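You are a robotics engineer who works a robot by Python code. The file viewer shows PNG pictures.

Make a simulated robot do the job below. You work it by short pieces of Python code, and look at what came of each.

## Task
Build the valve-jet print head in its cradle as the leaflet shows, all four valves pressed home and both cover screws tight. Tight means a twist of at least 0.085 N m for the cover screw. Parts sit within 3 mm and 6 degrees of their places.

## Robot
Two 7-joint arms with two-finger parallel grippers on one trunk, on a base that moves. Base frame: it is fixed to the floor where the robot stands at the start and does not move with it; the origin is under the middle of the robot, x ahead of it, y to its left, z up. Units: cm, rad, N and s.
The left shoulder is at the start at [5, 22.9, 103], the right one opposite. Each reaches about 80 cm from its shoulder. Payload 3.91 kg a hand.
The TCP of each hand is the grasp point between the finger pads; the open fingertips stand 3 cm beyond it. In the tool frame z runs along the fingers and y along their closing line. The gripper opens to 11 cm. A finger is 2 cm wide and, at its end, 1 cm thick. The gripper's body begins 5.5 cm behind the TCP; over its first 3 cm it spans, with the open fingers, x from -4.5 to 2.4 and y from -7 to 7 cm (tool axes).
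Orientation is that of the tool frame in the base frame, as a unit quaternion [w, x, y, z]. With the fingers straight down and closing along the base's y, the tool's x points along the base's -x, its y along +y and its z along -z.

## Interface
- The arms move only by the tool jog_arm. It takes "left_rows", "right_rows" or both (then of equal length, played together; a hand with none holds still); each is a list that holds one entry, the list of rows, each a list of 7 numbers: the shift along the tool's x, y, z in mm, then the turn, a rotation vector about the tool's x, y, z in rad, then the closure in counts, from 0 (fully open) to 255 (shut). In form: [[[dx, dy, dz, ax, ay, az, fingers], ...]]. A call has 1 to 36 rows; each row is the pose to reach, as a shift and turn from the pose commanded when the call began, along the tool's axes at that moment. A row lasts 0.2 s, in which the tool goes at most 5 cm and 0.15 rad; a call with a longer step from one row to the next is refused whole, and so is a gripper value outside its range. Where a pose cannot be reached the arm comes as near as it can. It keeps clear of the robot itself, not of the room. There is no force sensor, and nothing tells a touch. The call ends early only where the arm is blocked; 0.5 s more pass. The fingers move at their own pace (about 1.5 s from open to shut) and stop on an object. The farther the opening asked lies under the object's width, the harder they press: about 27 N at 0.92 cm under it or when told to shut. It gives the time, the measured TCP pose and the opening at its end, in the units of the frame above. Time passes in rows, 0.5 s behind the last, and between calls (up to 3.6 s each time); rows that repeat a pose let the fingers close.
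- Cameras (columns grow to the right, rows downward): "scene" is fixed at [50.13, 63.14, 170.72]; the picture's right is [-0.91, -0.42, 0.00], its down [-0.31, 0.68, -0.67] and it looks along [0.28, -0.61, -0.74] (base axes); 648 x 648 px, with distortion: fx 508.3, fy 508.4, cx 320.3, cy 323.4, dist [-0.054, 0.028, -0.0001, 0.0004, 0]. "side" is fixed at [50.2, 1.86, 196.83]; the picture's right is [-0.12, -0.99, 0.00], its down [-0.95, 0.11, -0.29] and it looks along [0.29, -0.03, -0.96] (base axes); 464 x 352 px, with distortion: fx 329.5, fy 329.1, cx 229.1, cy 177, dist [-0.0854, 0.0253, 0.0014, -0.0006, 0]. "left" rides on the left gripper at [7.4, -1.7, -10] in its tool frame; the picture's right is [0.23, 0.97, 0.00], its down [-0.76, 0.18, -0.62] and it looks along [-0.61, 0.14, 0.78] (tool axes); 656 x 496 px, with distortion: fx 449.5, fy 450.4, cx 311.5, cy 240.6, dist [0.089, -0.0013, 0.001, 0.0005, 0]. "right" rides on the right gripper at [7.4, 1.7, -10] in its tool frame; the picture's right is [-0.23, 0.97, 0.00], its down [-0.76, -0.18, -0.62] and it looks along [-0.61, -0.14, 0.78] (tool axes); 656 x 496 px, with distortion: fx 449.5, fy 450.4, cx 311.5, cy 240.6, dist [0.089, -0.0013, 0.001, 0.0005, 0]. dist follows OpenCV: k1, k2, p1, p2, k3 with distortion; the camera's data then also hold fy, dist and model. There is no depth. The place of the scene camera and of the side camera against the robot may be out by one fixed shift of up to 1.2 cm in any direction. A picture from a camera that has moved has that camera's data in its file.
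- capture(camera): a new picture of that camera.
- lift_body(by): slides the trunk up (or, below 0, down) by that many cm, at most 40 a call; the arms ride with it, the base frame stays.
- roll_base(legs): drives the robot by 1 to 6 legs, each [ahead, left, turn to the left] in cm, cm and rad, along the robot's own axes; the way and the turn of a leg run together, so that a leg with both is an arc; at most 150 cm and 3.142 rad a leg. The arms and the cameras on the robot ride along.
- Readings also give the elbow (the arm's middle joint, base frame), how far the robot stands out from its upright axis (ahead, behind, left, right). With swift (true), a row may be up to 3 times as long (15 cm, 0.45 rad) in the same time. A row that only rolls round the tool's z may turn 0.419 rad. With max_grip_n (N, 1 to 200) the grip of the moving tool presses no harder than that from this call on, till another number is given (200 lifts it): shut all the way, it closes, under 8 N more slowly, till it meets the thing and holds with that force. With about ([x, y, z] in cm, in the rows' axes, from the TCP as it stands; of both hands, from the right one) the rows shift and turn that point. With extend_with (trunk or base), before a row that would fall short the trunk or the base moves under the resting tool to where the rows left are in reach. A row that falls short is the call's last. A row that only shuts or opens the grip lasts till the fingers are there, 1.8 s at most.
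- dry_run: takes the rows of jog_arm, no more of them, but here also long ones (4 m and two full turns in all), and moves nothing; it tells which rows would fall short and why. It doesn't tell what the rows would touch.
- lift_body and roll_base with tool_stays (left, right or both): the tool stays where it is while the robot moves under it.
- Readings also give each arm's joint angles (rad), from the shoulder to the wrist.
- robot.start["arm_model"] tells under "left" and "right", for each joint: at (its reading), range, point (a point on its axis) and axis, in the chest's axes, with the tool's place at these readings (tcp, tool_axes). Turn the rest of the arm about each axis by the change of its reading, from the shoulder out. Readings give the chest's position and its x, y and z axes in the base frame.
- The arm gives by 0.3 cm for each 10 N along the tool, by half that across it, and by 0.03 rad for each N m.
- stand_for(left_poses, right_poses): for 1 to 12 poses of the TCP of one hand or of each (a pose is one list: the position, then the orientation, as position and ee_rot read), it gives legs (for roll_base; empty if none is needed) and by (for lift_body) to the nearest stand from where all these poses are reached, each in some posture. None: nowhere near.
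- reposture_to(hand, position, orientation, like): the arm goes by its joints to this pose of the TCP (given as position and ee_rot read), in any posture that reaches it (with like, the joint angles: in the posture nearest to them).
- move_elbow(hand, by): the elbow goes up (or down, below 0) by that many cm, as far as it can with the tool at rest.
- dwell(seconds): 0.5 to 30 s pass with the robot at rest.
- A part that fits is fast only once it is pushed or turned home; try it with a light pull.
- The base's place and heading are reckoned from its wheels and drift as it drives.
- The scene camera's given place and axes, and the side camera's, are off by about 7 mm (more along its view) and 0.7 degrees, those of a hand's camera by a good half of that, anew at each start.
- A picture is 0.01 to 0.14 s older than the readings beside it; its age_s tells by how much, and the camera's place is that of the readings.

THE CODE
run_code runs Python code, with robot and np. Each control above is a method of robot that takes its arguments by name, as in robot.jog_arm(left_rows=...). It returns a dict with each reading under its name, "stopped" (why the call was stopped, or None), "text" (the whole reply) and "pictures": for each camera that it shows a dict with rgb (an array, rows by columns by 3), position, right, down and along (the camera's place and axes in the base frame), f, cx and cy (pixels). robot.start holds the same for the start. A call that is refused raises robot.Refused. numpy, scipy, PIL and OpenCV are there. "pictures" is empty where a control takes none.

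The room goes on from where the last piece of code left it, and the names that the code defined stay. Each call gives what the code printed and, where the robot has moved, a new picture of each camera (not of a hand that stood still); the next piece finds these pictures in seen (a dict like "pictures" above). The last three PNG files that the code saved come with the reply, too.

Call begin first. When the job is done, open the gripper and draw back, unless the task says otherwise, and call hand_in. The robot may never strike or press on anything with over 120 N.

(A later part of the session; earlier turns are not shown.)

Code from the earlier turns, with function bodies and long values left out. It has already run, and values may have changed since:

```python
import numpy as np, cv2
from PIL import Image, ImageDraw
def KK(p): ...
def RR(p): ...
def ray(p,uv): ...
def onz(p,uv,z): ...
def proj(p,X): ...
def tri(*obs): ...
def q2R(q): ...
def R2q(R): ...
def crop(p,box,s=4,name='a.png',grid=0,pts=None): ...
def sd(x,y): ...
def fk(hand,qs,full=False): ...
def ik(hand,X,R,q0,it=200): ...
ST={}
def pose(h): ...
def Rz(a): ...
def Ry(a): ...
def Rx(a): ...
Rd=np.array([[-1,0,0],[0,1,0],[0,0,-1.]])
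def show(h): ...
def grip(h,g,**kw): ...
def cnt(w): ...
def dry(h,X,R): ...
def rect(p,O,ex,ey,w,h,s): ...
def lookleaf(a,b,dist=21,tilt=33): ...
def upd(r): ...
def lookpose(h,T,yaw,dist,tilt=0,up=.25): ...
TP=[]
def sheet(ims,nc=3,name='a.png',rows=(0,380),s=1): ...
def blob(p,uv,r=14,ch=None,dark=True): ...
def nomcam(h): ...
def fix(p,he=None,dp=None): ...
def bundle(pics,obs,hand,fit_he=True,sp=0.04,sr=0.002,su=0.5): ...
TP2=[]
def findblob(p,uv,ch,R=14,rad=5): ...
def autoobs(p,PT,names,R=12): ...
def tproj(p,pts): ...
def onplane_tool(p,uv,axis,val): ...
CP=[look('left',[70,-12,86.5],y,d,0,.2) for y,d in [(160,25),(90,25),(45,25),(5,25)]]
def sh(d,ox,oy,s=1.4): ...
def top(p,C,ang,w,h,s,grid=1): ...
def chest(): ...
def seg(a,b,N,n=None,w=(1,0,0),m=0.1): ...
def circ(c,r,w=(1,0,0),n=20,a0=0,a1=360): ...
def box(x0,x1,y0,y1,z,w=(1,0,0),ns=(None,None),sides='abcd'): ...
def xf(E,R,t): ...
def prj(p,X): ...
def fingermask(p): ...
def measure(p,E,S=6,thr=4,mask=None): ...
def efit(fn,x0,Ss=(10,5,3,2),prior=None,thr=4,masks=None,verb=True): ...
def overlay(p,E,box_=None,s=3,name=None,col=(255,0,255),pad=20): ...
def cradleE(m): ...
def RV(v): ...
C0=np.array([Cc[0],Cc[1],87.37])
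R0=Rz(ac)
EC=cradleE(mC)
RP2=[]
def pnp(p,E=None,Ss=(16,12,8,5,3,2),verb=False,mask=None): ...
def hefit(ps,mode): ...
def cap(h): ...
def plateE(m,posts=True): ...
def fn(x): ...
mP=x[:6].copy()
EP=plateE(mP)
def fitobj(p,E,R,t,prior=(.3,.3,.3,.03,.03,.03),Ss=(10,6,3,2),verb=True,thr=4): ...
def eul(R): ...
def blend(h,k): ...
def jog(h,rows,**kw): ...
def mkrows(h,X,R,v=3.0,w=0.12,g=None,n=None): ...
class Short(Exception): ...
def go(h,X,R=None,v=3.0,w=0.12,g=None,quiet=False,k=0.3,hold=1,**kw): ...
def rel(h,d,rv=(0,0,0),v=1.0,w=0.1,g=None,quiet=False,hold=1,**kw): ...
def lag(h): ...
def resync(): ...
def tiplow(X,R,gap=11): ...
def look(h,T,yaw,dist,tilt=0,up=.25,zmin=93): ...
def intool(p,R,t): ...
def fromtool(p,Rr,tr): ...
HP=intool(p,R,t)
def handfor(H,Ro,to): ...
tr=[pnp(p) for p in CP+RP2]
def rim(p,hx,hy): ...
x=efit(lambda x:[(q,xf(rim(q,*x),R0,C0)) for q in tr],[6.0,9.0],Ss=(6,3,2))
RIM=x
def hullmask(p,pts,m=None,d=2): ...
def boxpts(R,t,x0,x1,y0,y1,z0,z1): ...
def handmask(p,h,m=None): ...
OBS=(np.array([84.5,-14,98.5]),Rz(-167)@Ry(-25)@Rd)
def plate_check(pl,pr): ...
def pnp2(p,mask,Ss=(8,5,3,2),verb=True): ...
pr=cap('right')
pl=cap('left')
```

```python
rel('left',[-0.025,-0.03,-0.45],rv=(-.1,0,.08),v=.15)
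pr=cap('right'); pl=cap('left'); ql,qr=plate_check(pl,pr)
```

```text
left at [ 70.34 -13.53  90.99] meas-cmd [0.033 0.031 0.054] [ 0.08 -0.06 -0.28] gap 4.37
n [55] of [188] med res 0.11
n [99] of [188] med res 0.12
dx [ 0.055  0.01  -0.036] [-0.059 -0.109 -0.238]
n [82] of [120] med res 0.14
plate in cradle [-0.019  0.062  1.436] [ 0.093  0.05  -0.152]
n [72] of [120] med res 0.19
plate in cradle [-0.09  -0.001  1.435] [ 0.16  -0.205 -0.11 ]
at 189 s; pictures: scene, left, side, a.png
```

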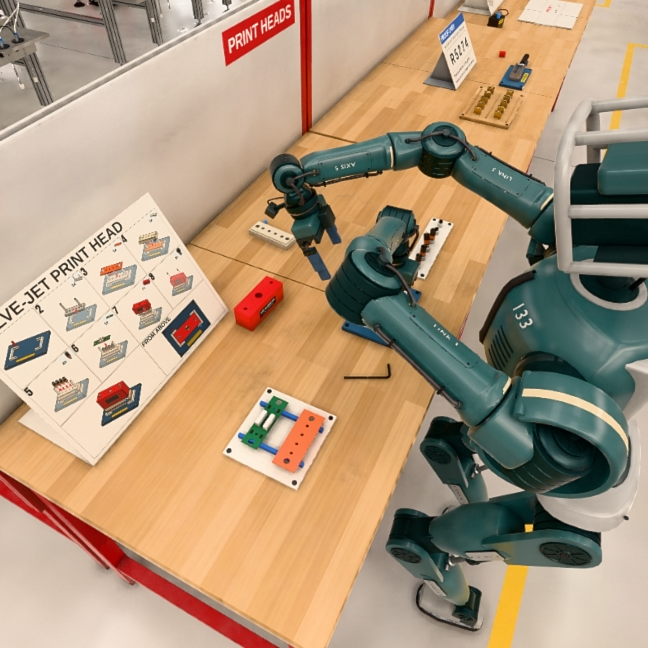

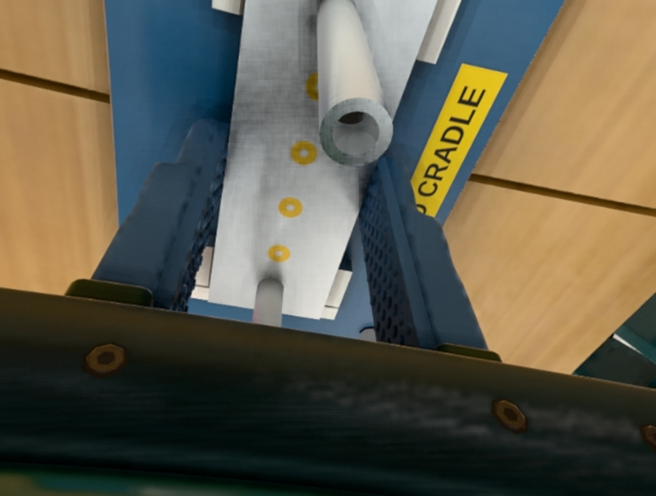

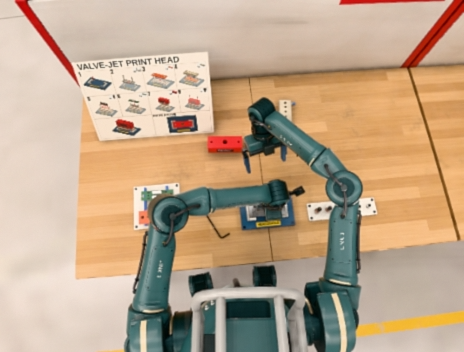

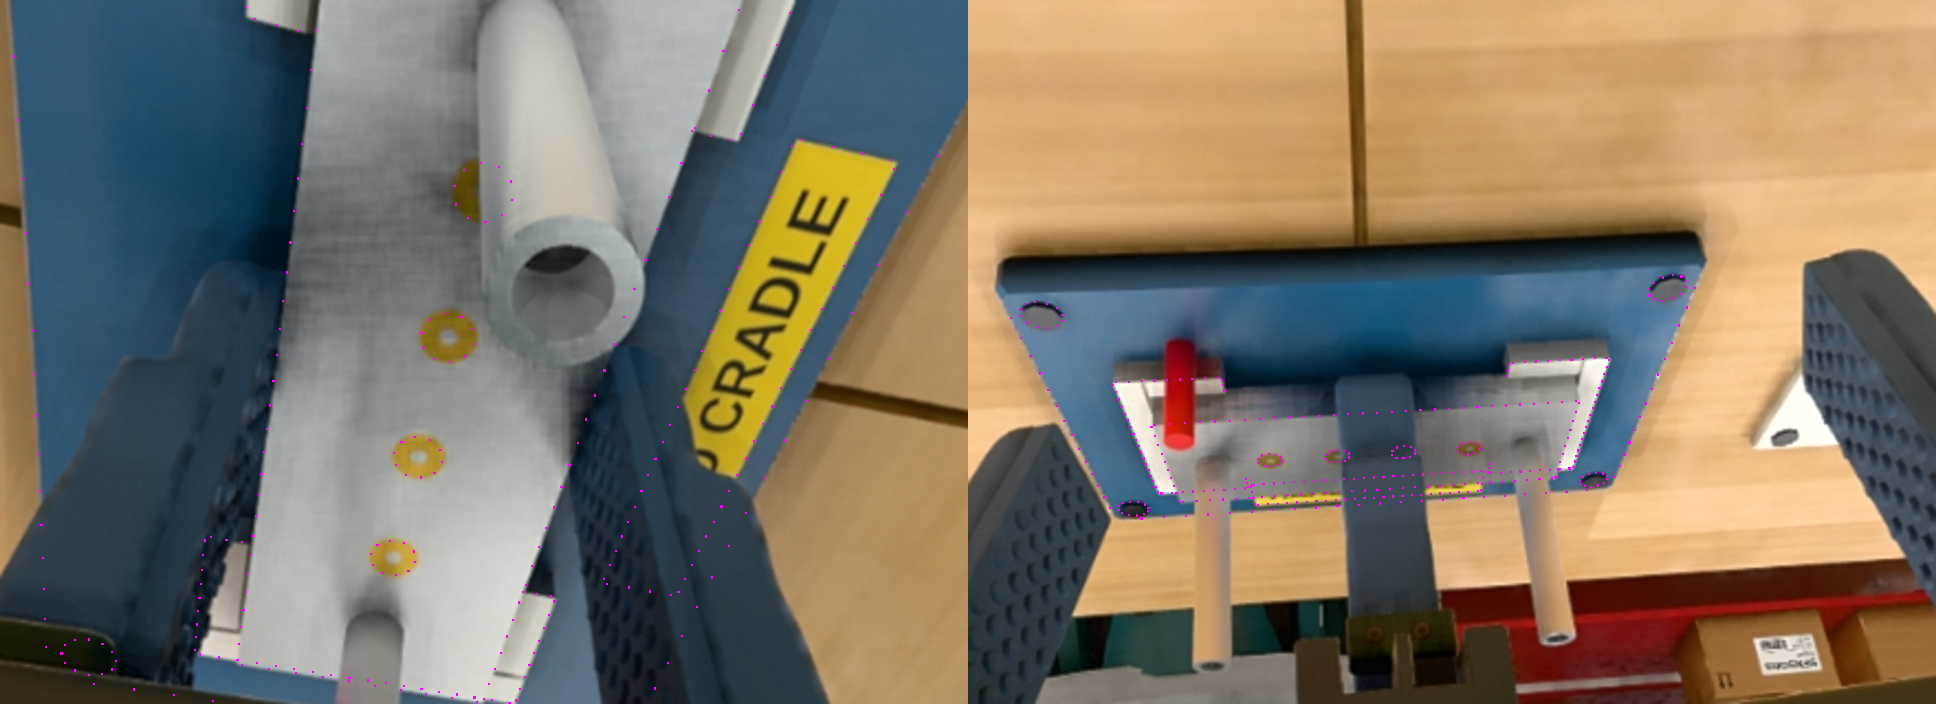

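```python
rel('left',[0.01,-0.015,-0.45],v=.15)
pr=cap('right'); pl=cap('left'); ql,qr=plate_check(pl,pr)
```

```text
left at [ 70.26 -13.67  90.65] meas-cmd [-0.057 -0.094  0.164] [-0.   -0.14 -0.12] gap 4.37
n [67] of [188] med res 0.10
n [107] of [188] med res 0.11
dx [-0.006 -0.012 -0.048] [-0.056 -0.114 -0.24 ]
n [76] of [120] med res 0.31
plate in cradle [-0.015 -0.016  1.103] [ 0.018 -0.008 -0.172]
n [74] of [120] med res 0.25
plate in cradle [-0.148 -0.03   1.086] [-0.028  0.59  -0.14 ]
at 190 s; pictures: scene, left, side, a.png
```

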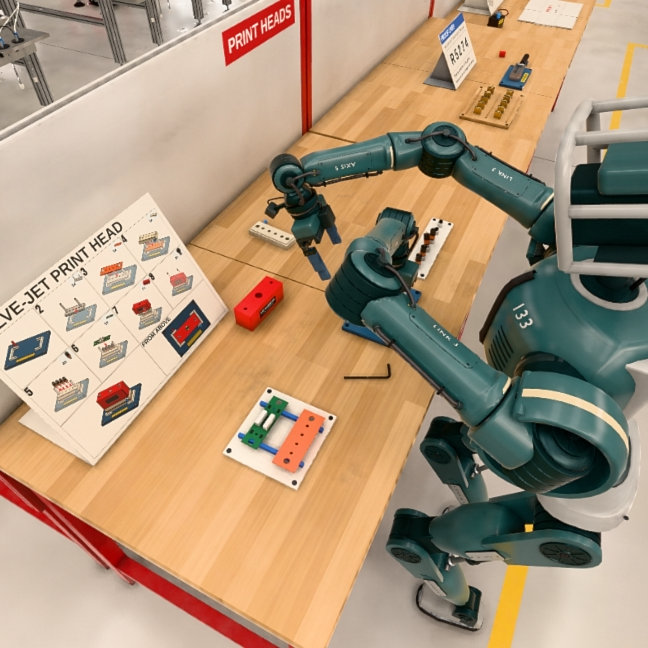

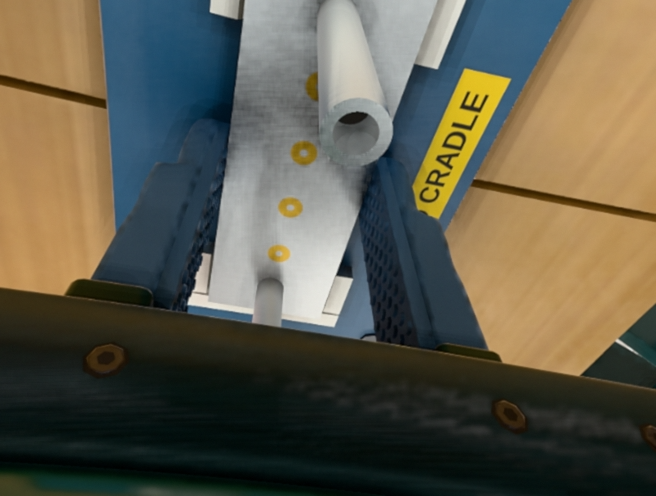

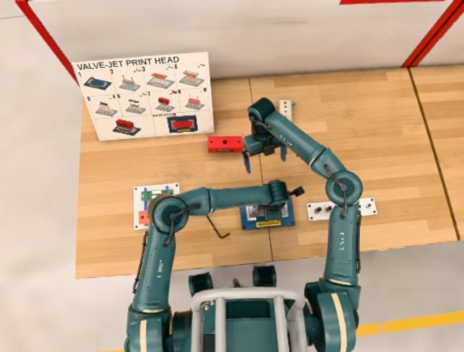

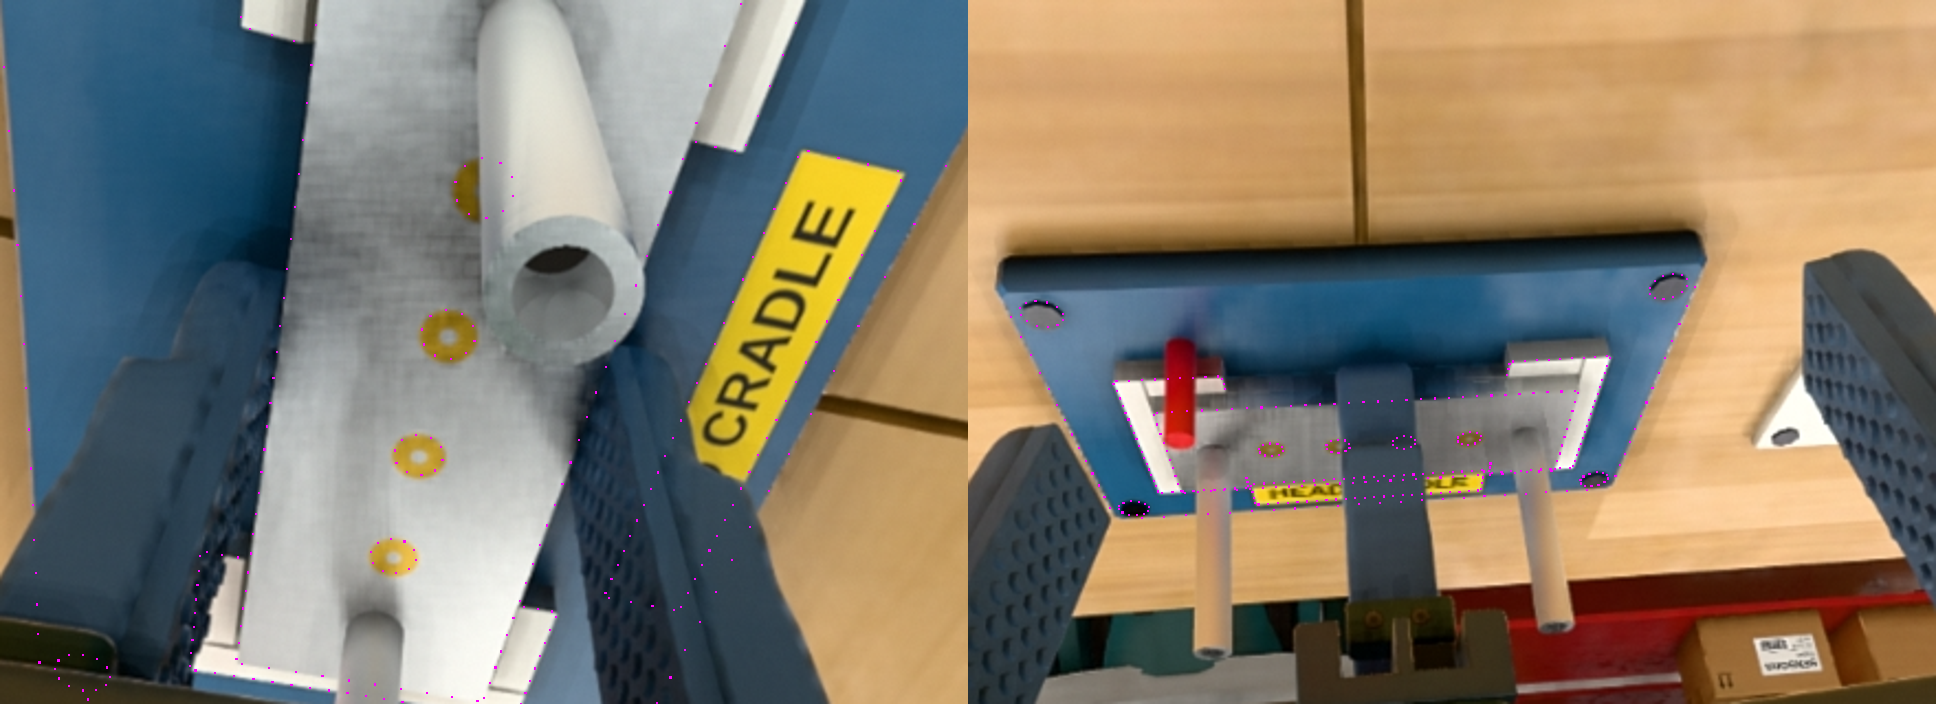

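```python
rel('left',[0,0,-0.1],v=.1)
grip('left',cnt(6.2))
rel('left',[0,0,10],v=2)
go('left',[70.3,-16,102],Rz(88.5)@Rd,g=0)
pl=cap('left'); pr=cap('right')
def plmask(p,m=None):
    m=hullmask(p,boxpts(R0,C0,-2.25,2.25,-6.05,6.05,0,1),m)
    for y in(-4.7,4.7): m=hullmask(p,boxpts(R0,C0,-.5,.5,y-.5,y+.5,0,7.3),m)
    return m
ql=pnp2(pl,plmask(pl)); qr=pnp2(pr,plmask(pr))
R1,t1=fitobj([ql,qr],plateE(mP)[80:],R0,C0+[0,0,1],Ss=(5,3,2)); print('plate in cradle',R0.T@(t1-C0),eul(R0.T@R1))
sheet([overlay(q,xf(EP,R1,t1),(100,0,540,320),2.2) for q in(ql,qr)],nc=2)
```

```text
left at [ 70.26 -13.68  90.65] meas-cmd [-0.057 -0.104  0.264] [-0.   -0.14 -0.12] gap 4.37
left gap 6.25
left at [ 70.41 -13.57 100.34] meas-cmd [ 0.093  0.006 -0.046] [-0.   -0.14 -0.12] gap 6.25
TEXT: ['left hand out of reach, approached as far as the arm can: row 1 (row 1: the arm would meet the other arm; short by 0.4 cm and 0.0 rad)']
left [ 70.37 -15.83 101.73] rot [ 0.082 -0.08  88.541] gap 10.98 q [ 2.033 -0.253 -1.782  1.267 -1.04   1.417 -0.175] el [63.99, 13.36, 124.19]
Traceback (most recent call last):
  File "code38", line 5, in <module>
    go('left',[70.3,-16,102],Rz(88.5)@Rd,g=0)
    ~~^^^^^^^^^^^^^^^^^^^^^^^^^^^^^^^^^^^^^^^
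Short
at 194 s; pictures: scene, left, side
```

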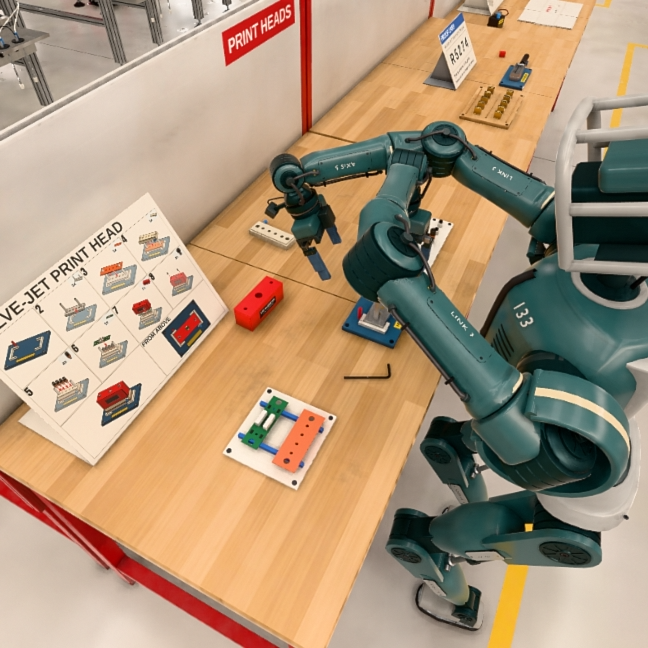

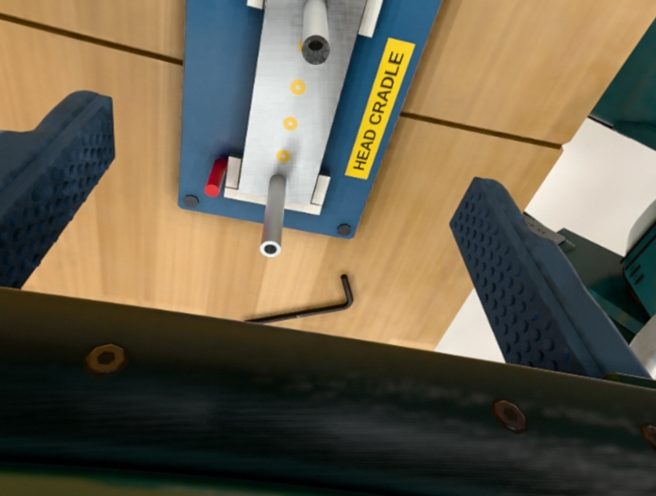

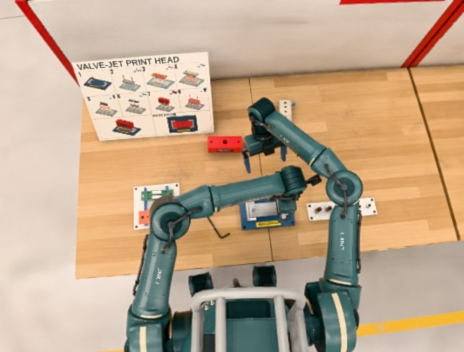

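```python
pl=cap('left'); pr=cap('right')
def plmask(p,m=None):
    m=hullmask(p,boxpts(R0,C0,-2.25,2.25,-6.05,6.05,0,1),m)
    for y in(-4.7,4.7): m=hullmask(p,boxpts(R0,C0,-.5,.5,y-.5,y+.5,0,7.3),m)
    return m
ql=pnp2(pl,plmask(pl)); qr=pnp2(pr,plmask(pr))
go('left',[70,-9,104],quiet=True); go('left',[68,-12,103],Rz(30)@Rd,quiet=True); p3=cap('left'); q3=pnp2(p3,plmask(p3))
R1,t1=fitobj([ql,qr,q3],plateE(mP)[80:],R0,C0+[0,0,1],Ss=(5,3,2)); print('plate in cradle',R0.T@(t1-C0),eul(R0.T@R1))
sheet([overlay(q,xf(EP,R1,t1),(140,0,500,320),1.8) for q in(ql,qr,q3)],nc=3)
```

```text
n [126] of [188] med res 0.09
n [118] of [188] med res 0.11
n [93] of [188] med res 0.08
n [60, 70, 72] of [72, 72, 72] med res 0.27
plate in cradle [-0.016 -0.024  1.114] [ 0.064 -0.017 -0.232]
at 198 s; pictures: scene, left, side, a.png
```

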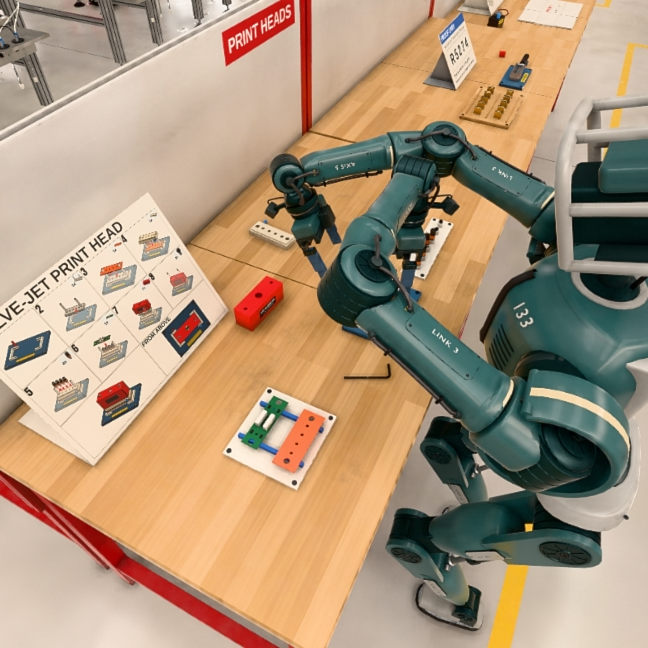

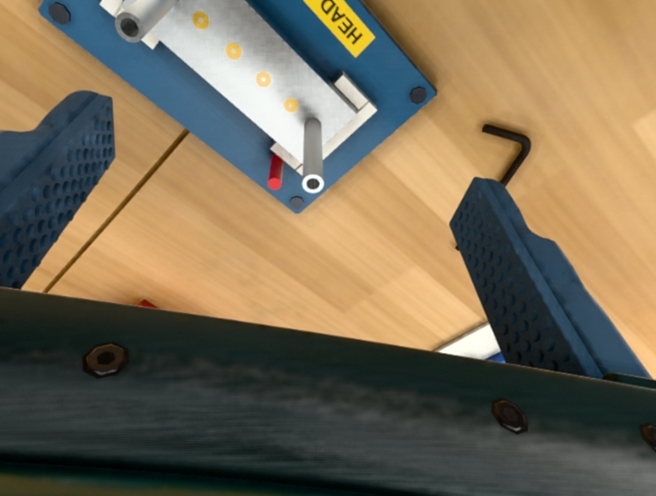

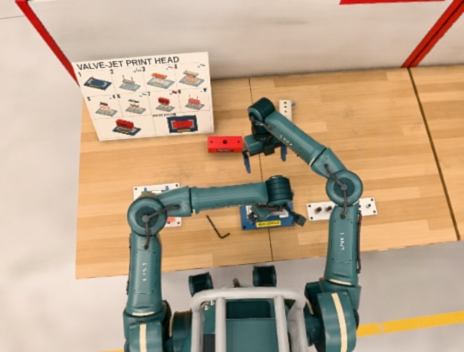

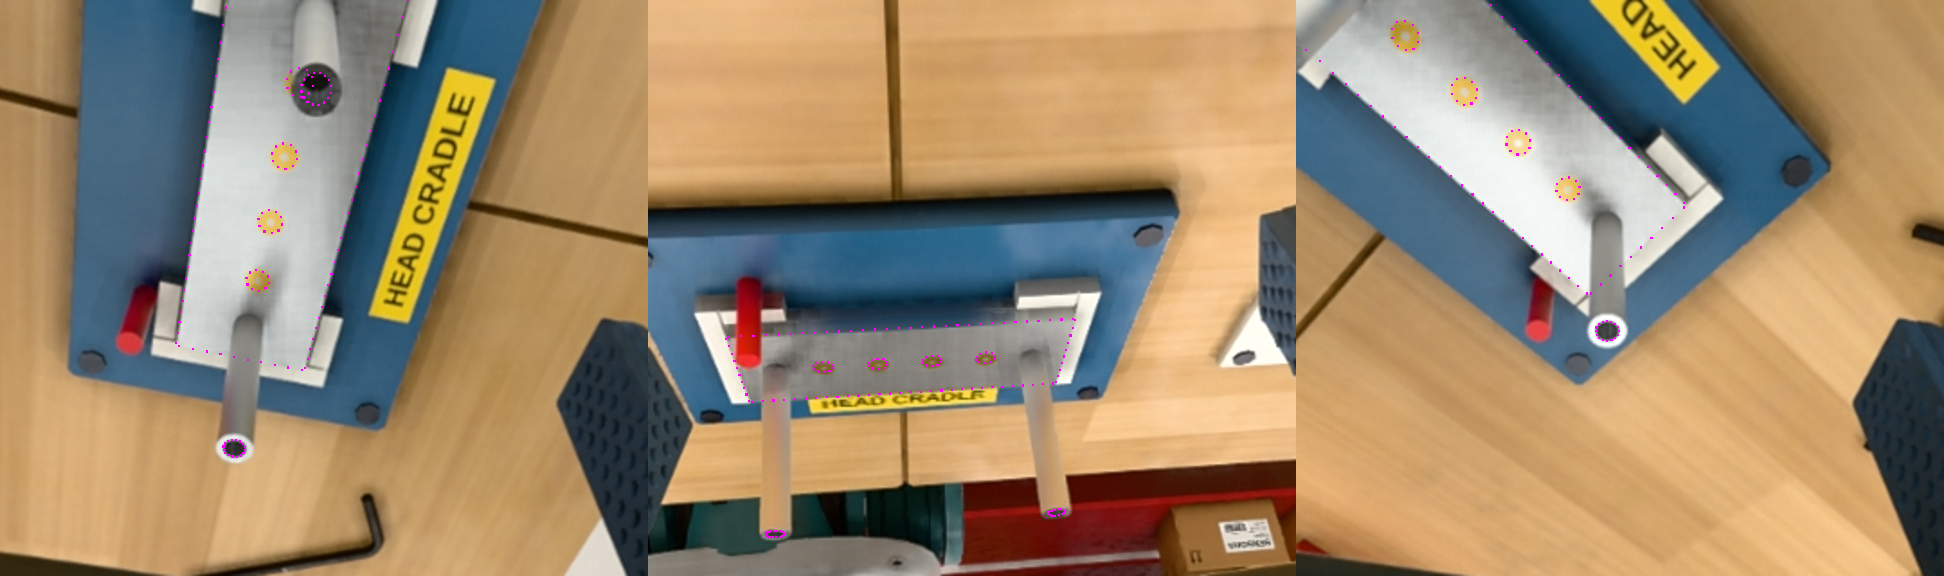

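```python
def side(p,C,axis,w,h,s,grid=.5):
    e1=np.array(axis,float); e2=np.array([0,0,1.])
    im=Image.fromarray(rect(p,np.array(C,float),e1,e2,w,h,s)); d=ImageDraw.Draw(im)
    for a in np.arange(-int(w/2/grid),int(w/2/grid)+1)*grid:
        for b in np.arange(-int(h/2/grid),int(h/2/grid)+1)*grid:
            X=(a+w/2)*s-.5;Y=(h/2-b)*s-.5; c=(255,0,255) if (a==0 or b==0) else (0,255,255)
            d.line([X-2,Y,X+2,Y],fill=c); d.line([X,Y-2,X,Y+2],fill=c)
    return im
go('right',[79,-13.5,96],Rz(-167)@Ry(-25)@Rd) if False else None
go('left',[72,12,104],Rz(88)@Rd,quiet=True)
go('right',[80,-13.5,95],Rz(-167)@Ry(-32)@Rd,quiet=True); p4=cap('right'); q4=pnp2(p4,plmask(p4))
a=side(q4,C0+R0@[2.19,0,0],R0[:,1],13,4,110)
sheet([a,side(qr,C0+R0@[2.19,0,0],R0[:,1],13,4,110)],nc=1)
```

```text
n [111] of [188] med res 0.09
at 201 s; pictures: scene, right, left, side, a.png
```

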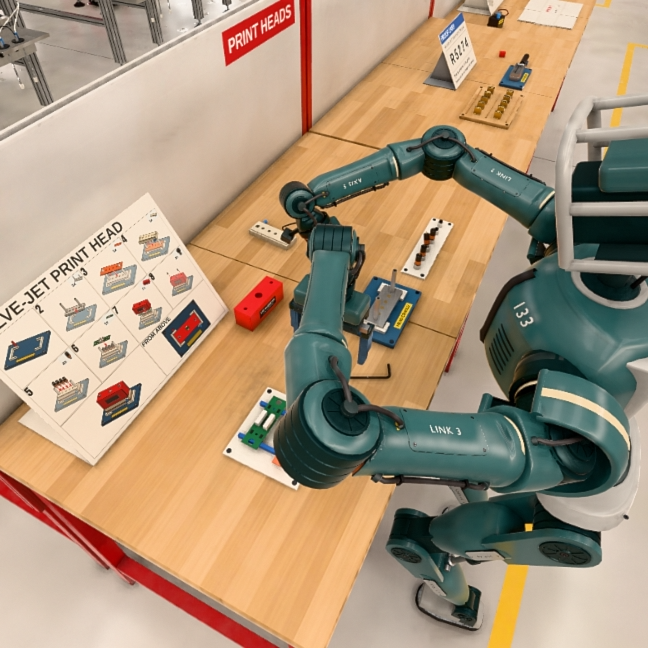

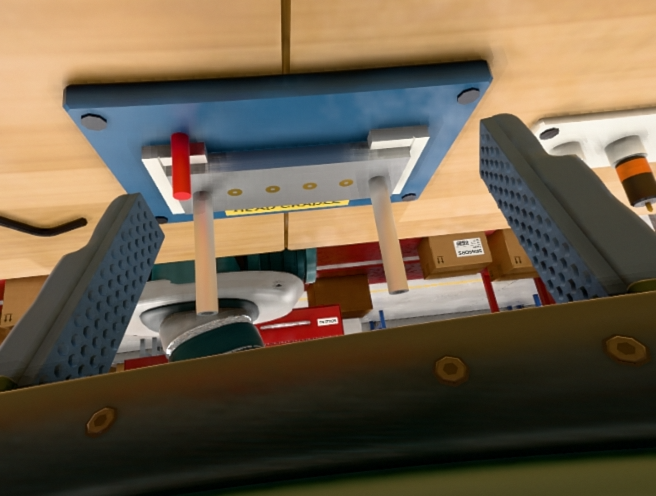

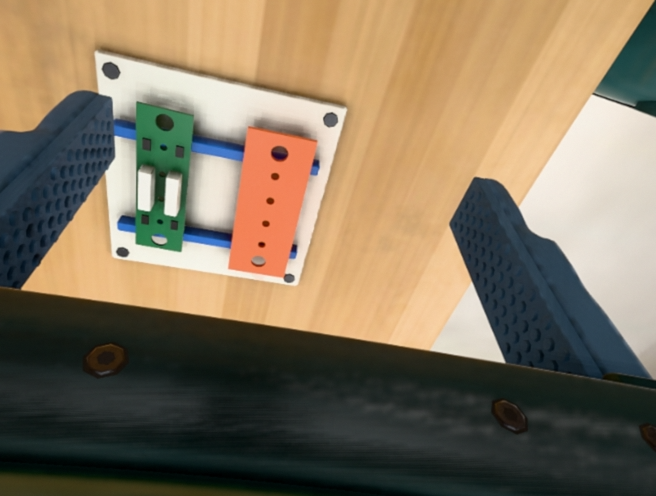

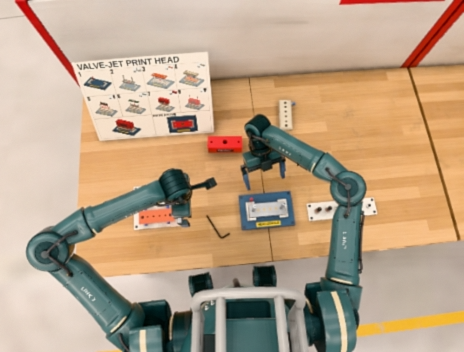

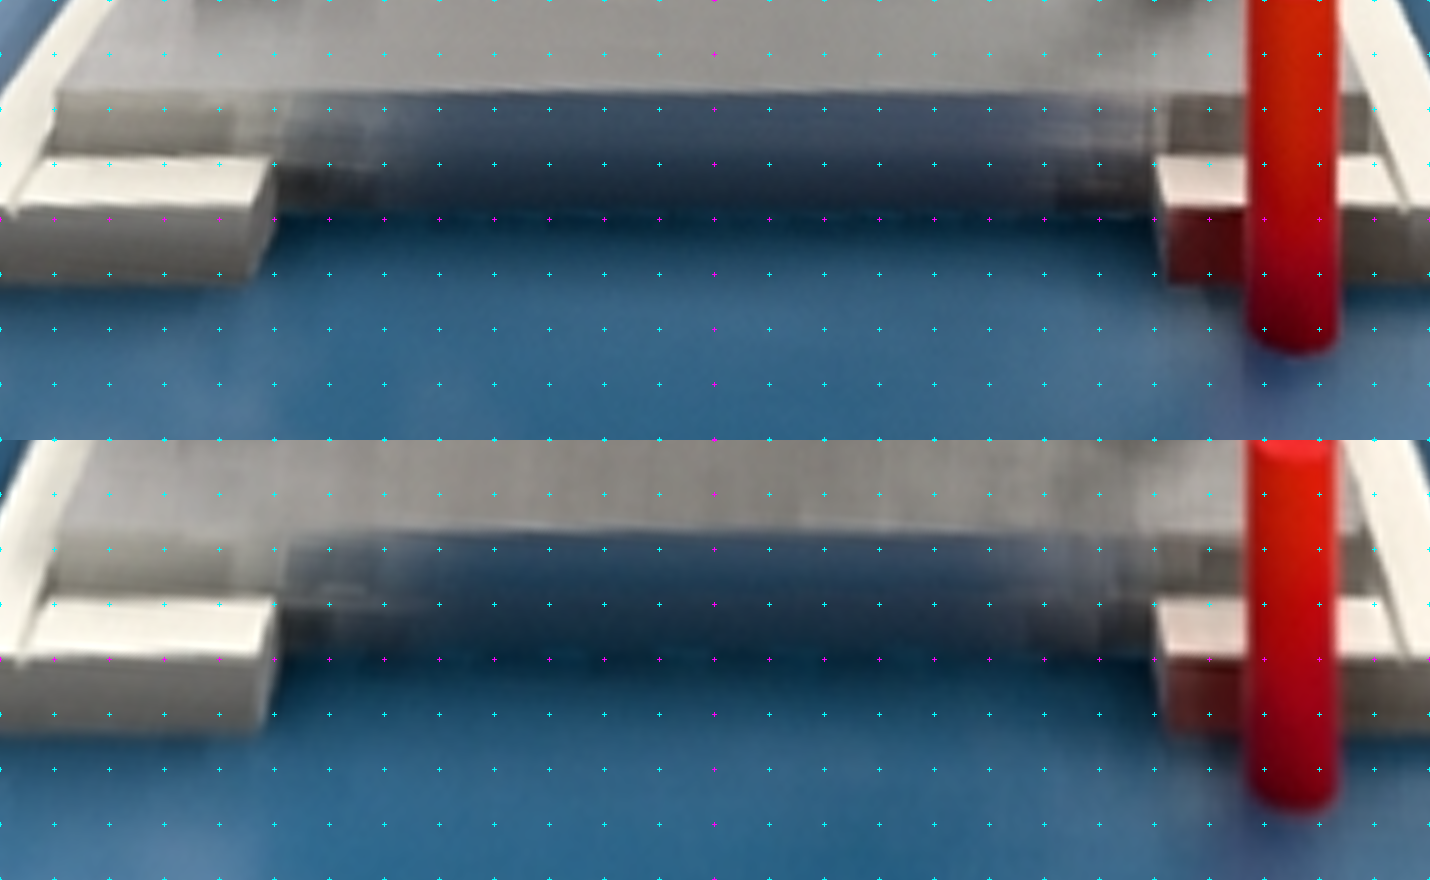

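```python
PLT=(R1.copy(),t1.copy())
go('right',*OBS,quiet=True)
def cyl(p,a,b,r,w,n=10):
    a=np.array(a,float);b=np.array(b,float); ax=(b-a)/np.linalg.norm(b-a); v=p['position']-a; v-=ax*(v@ax); d=np.linalg.norm(v); v/=d; s=np.cross(ax,v); o=[]
    for k in(-1,1):
        N=v*(r/d)+k*s*np.sqrt(1-(r/d)**2); o.append(seg(a+r*N,b+r*N,N,n,w,m=0.02))
    return np.vstack(o)
def gaskE(m):
    hx,hy,R,r=m; w=(.5,-.2,-.5)
    o=[box(-hx,hx,-hy,hy,0,w,(10,30))]
    for y in(-3,-1,1,3): o.append(circ((0,y,0),r,(-1,0,0),10))
    for y in(-4.7,4.7): o.append(circ((0,y,0),R,(-1,0,.5),20))
    return np.vstack(o)
Gc=np.array([72.36,23.535,87.81]); aG=-1.61
fps=[fix(p) for p in (TP[3],TP[5],TP2[5],TP2[8],TP2[9])]
def fn(x):
    E=gaskE(x[:4]); return [(fp,xf(E,Rz(aG+x[4])@RV(x[8+6*i:11+6*i]),Gc+x[5+6*i:8+6*i])) for i,fp in enumerate(fps)]
x=efit(fn,np.r_[2.2,6,.55,.25,np.zeros(31)],Ss=(6,4,3,2),prior=[.3]*4+[1]+[.1,.1,.1,.003,.003,.003]*5); print(x[:5],x[5:].reshape(5,6)[:,:3]); mG=x[:4].copy()
a=overlay(*fn(x)[4],(200,0,520,300),3)
b=side(fix(TP2[2]),Gc+Rz(aG)@[2.2,0,0],Rz(aG)[:,1],12.8,3,75,.25)
A=Image.new('RGB',(960,900+225)); A.paste(a,(0,0)); A.paste(b,(0,900)); A.save('a.png')
x=efit(lambda x:[(q,np.vstack([cyl(q,t1+R1@[0,y,3],t1+R1@[0,y,6.2],x[0],(-.5,0,.5)) for y in(-4.7,4.7)])) for q in (q3,ql)],[.45],Ss=(4,2)); print('post r',x)
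```

```text
n [160, 160, 160, 160, 160] of [160, 160, 160, 160, 160] med res 0.17
[ 2.227  6.012  0.544  0.267 -0.026] [[ 0.006 -0.035  0.001]
 [ 0.087 -0.043  0.012]
 [ 0.032  0.022  0.135]
 [-0.003 -0.036  0.013]
 [ 0.021  0.004  0.077]]
n [0, 13] of [40, 40] med res 0.18
post r [0.482]
at 202 s; pictures: scene, right, side, a.png
```

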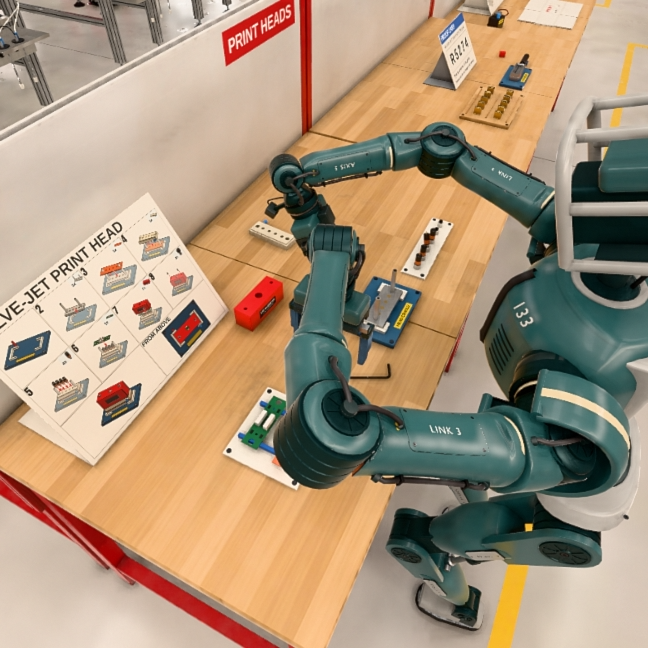

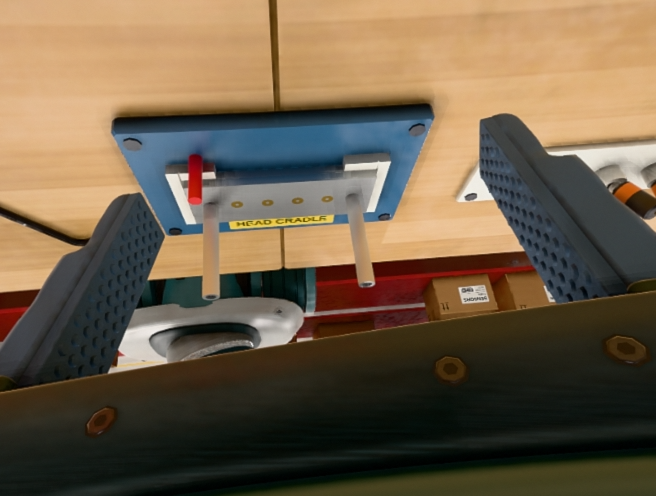

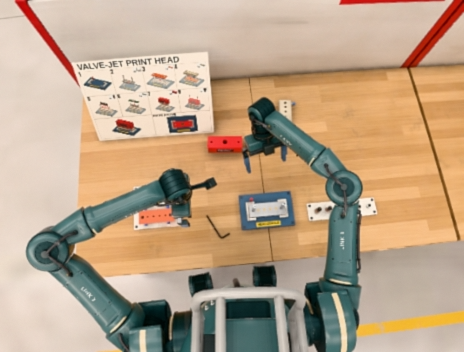

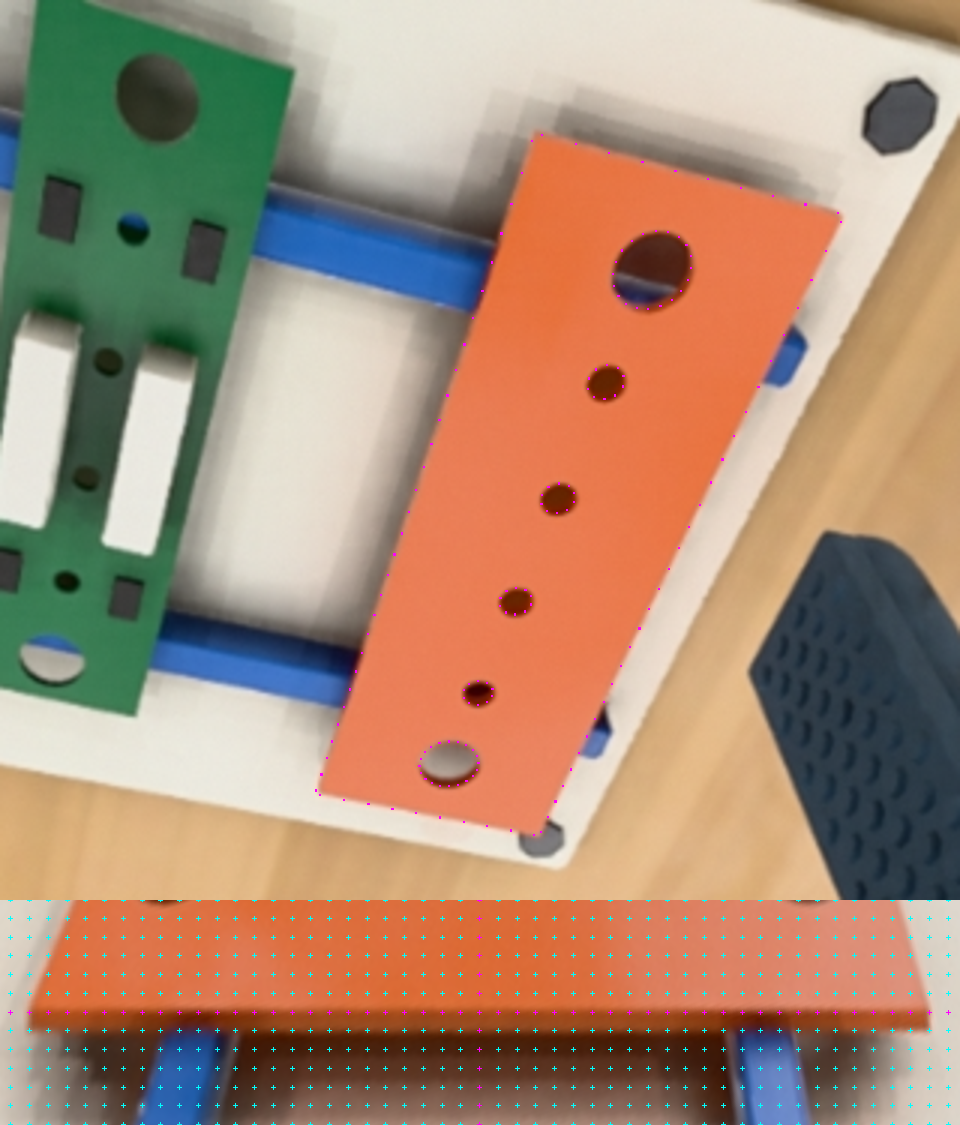

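```python
EG=gaskE(mG); Gc=Gc+[0.02,-0.02,0.04]
go('left',[Gc[0],Gc[1],97],Rz(90+aG)@Rd,g=cnt(5.8))
p=cap('left'); R,t=fitobj(p,EG,Rz(aG),Gc); print(t,eul(R))
go('left',[t[0],t[1],t[2]+2.35],Rz(90+aG)@Rd,v=1.5)
p=cap('left'); R,t=fitobj(p,EG,R,t); H=intool(p,R,t); print(t,H[1],eul(H[0]@(Rz(90)@Rd)))
overlay(p,xf(EG,R,t),(100,0,560,340),2,'a.png')
```

```text
left [72.3  23.57 96.97] rot [ 0.002 -0.162 88.379] gap 5.76 q [ 2.054  0.972 -1.991  2.053 -1.344  1.44  -0.597] el [54.28, 47.55, 119.78]
n [116] of [160] med res 0.18
[72.301 23.624 87.635] [ 0.608 -0.129 -1.594]
left [72.31 23.61 90.03] rot [-0.078 -0.244 88.542] gap 5.76 q [ 1.901  0.962 -2.053  2.061 -1.503  1.304 -0.56 ] el [55.57, 47.57, 116.93]
n [131] of [160] med res 0.25
[72.265 23.595 87.798] [0.021 0.022 2.219] [-0.034 -0.067  0.07 ]
at 205 s; pictures: scene, left, side, a.png
```

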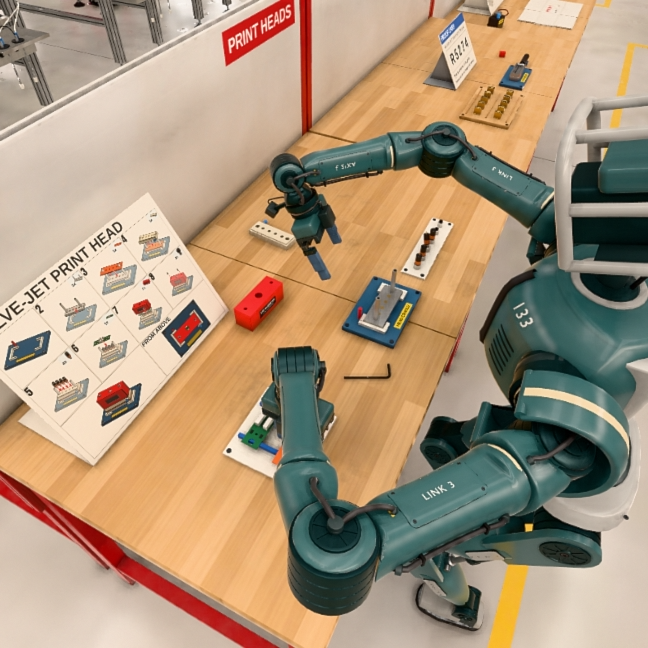

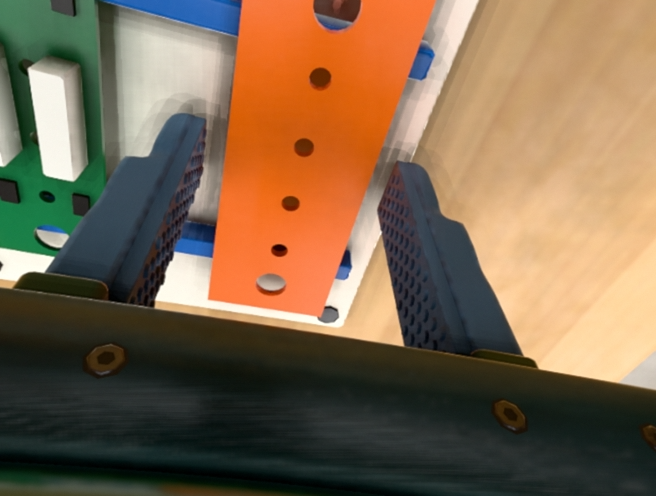

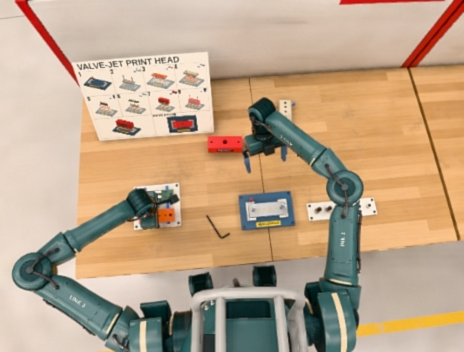

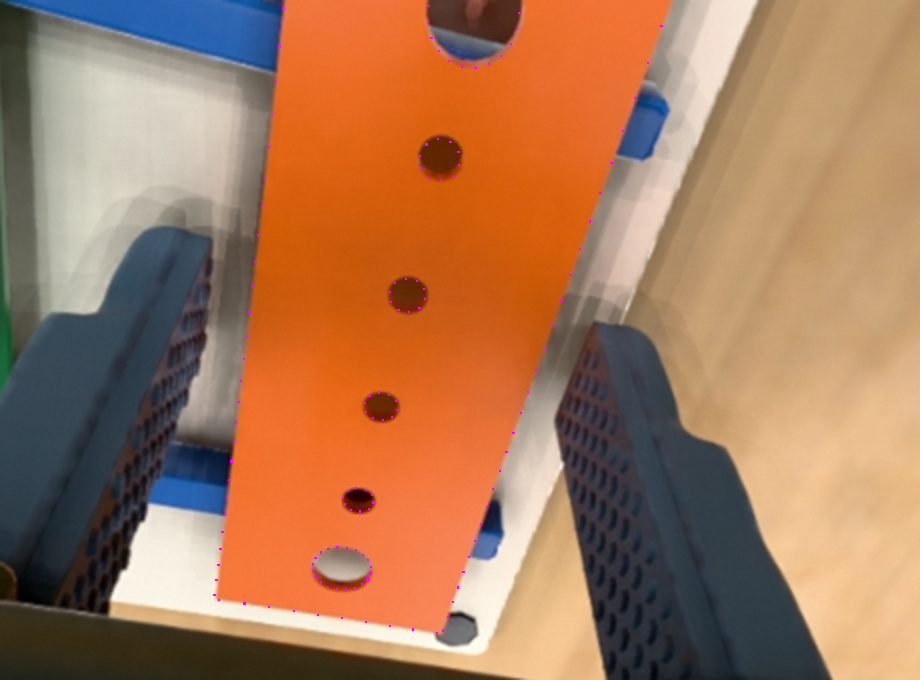

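```python
rel('left',[0,0,0.08])
grip('left',255,max_grip_n=12)
rel('left',[0,0,3],v=.6)
p=cap('left'); R,t=fitobj(p,EG,*fromtool(p,*H)); HG=intool(p,R,t); print(eul(R),HG[1],eul(HG[0]@(Rz(90)@Rd)))
overlay(p,xf(EG,R,t),(100,0,560,340),2,'a.png')
```

```text
left at [72.41 23.59 90.17] meas-cmd [ 0.106 -0.029  0.091] [ 0.17 -0.06 -0.06] gap 5.76
left gap 4.37
left at [72.09 23.73 93.08] meas-cmd [-0.214  0.111  0.001] [ 0.17 -0.06 -0.06] gap 4.37
n [117] of [160] med res 0.36
[ 0.658 -0.335 -1.744] [0.034 0.063 2.313] [ 0.201 -0.514  0.203]
at 208 s; pictures: scene, left, side, a.png
```

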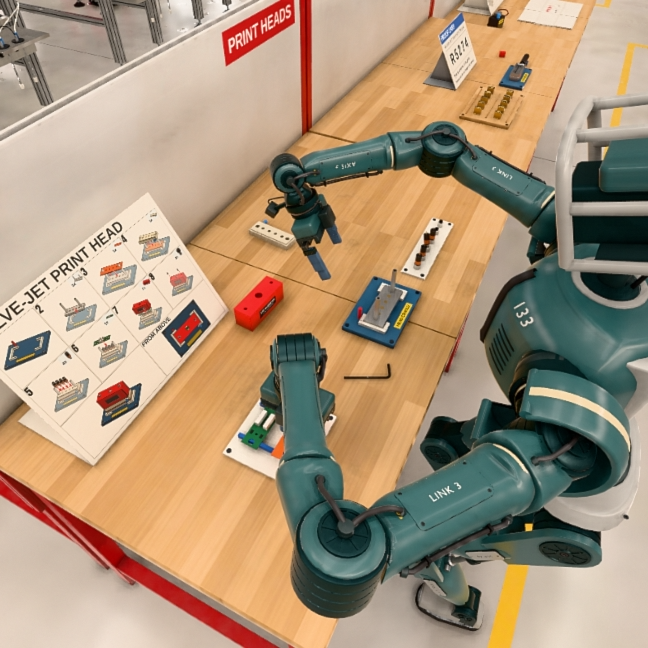

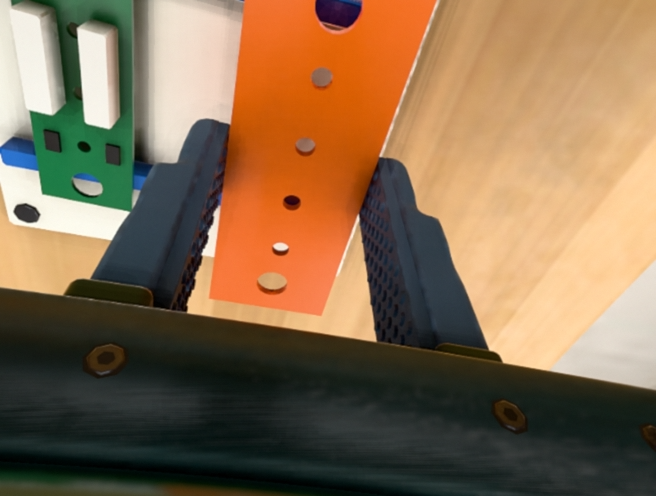

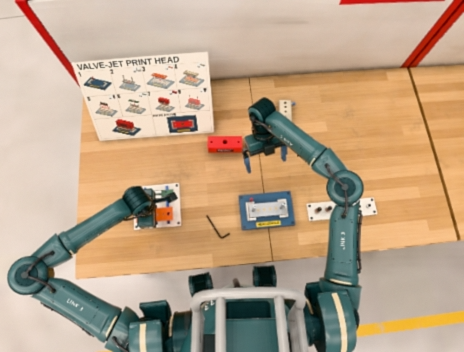

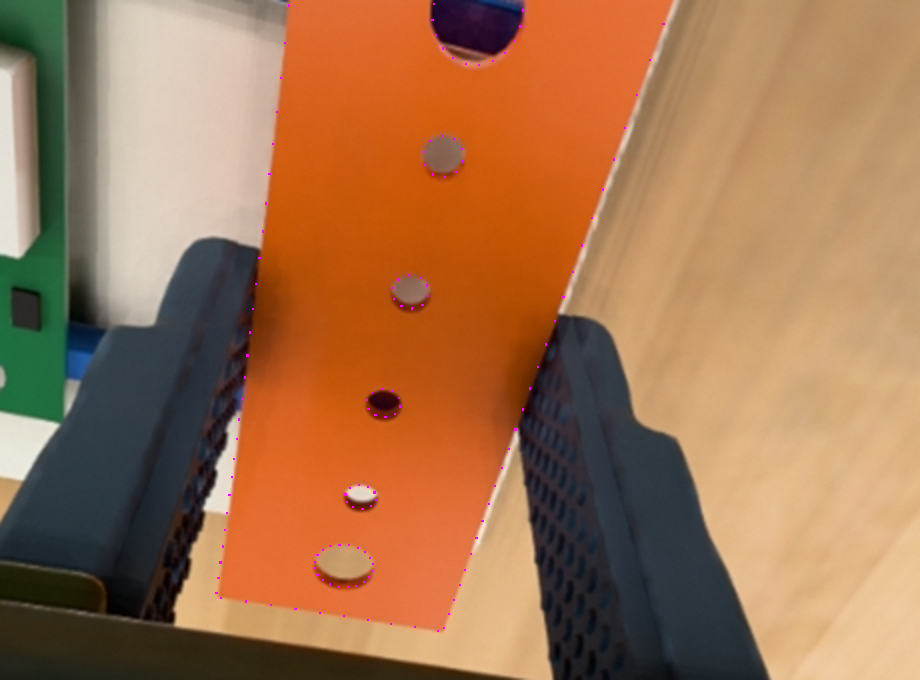

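```python
OBS2=(np.array([85,-14,101.5]),Rz(-167)@Ry(-25)@Rd); go('right',*OBS2,quiet=True)
RA=R0@Rz(-0.23); CA=C0+R0@[-0.016,-0.024,0]   # the assembly's frame
def asm(R,t): return RA.T@(t-CA),eul(RA.T@R)
go('left',[72,22,101],v=2,quiet=True)
Xp,Rp=handfor(HG,RA,CA+[0,0,8.2])
go('left',Xp+[0,0,3],Rp,quiet=True); go('left',Xp,Rp,v=1)
def part_check(h,H,E,dims,stack=1.1,show_=True,Eo=None,prior=(.2,.2,.2,.006,.006,.01),bx=(100,0,540,340),extra=None):
    o='right' if h=='left' else 'left'; pl=cap(h); pr=cap(o); R,t=fromtool(pl,*H); qs=[]
    for p in(pl,pr):
        m=hullmask(p,boxpts(RA,CA,-2.25,2.25,-6.05,6.05,0,stack)); m=hullmask(p,boxpts(R,t,*dims),m)
        for y in(-4.7,4.7): m=hullmask(p,boxpts(RA,CA,-.5,.5,y-.5,y+.5,0,7.4),m)
        if p is pr: m=handmask(p,h,m)
        qs.append(pnp2(p,m))
    print('dx',qs[0]['dx'][:3],qs[1]['dx'][:3])
    Rh,th=fromtool(pl,*H); D=RV(qs[0]['dx'][3:]); Rh=D.T@Rh; th=C0+D.T@(th-C0-qs[0]['dx'][:3]); print('by hand cam',*asm(Rh,th))
    Eo=E if Eo is None else Eo
    mk=handmask(pr,h); x=efit(lambda x:[(qs[1],xf(Eo,RV(x[3:])@Rh,th+x[:3]))],np.zeros(6),Ss=(5,3,2),prior=prior,masks=[mk]); R2,t2=RV(x[3:])@Rh,th+x[:3]; print('by observer',*asm(R2,t2))
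    Ep=np.vstack([xf(circ((0,y,7.41),.475,n=24),RA,CA) for y in(-4.7,4.7)]+[xf(EC,R0,C0)])
    if show_: sheet([overlay(qs[0],np.vstack([xf(E,Rh,th),Ep]),bx,2.2),overlay(qs[1],np.vstack([xf(Eo,R2,t2),Ep]),bx,2.2)],nc=2)
    return qs,(Rh,th),(R2,t2)
_=part_check('left',HG,EG,(-2.25,2.25,-6,6,-.25,0))
```

```text
left [ 70.27 -13.46  97.91] rot [ 0.153  0.65  88.38 ] gap 4.37 q [ 1.957 -0.169 -1.806  1.41  -1.134  1.344 -0.119] el [65.96, 16.1, 122.74]
n [21] of [188] med res 0.04
n [119] of [188] med res 0.09
dx [-0.016 -0.104 -0.036] [-0.096 -0.106 -0.148]
by hand cam [-0.091  0.061  8.212] [-0.133 -0.093  0.081]
n [121] of [160] med res 0.53
by observer [0.182 0.006 8.394] [-0.941  3.849  0.143]
at 215 s; pictures: scene, right, left, side, a.png
```

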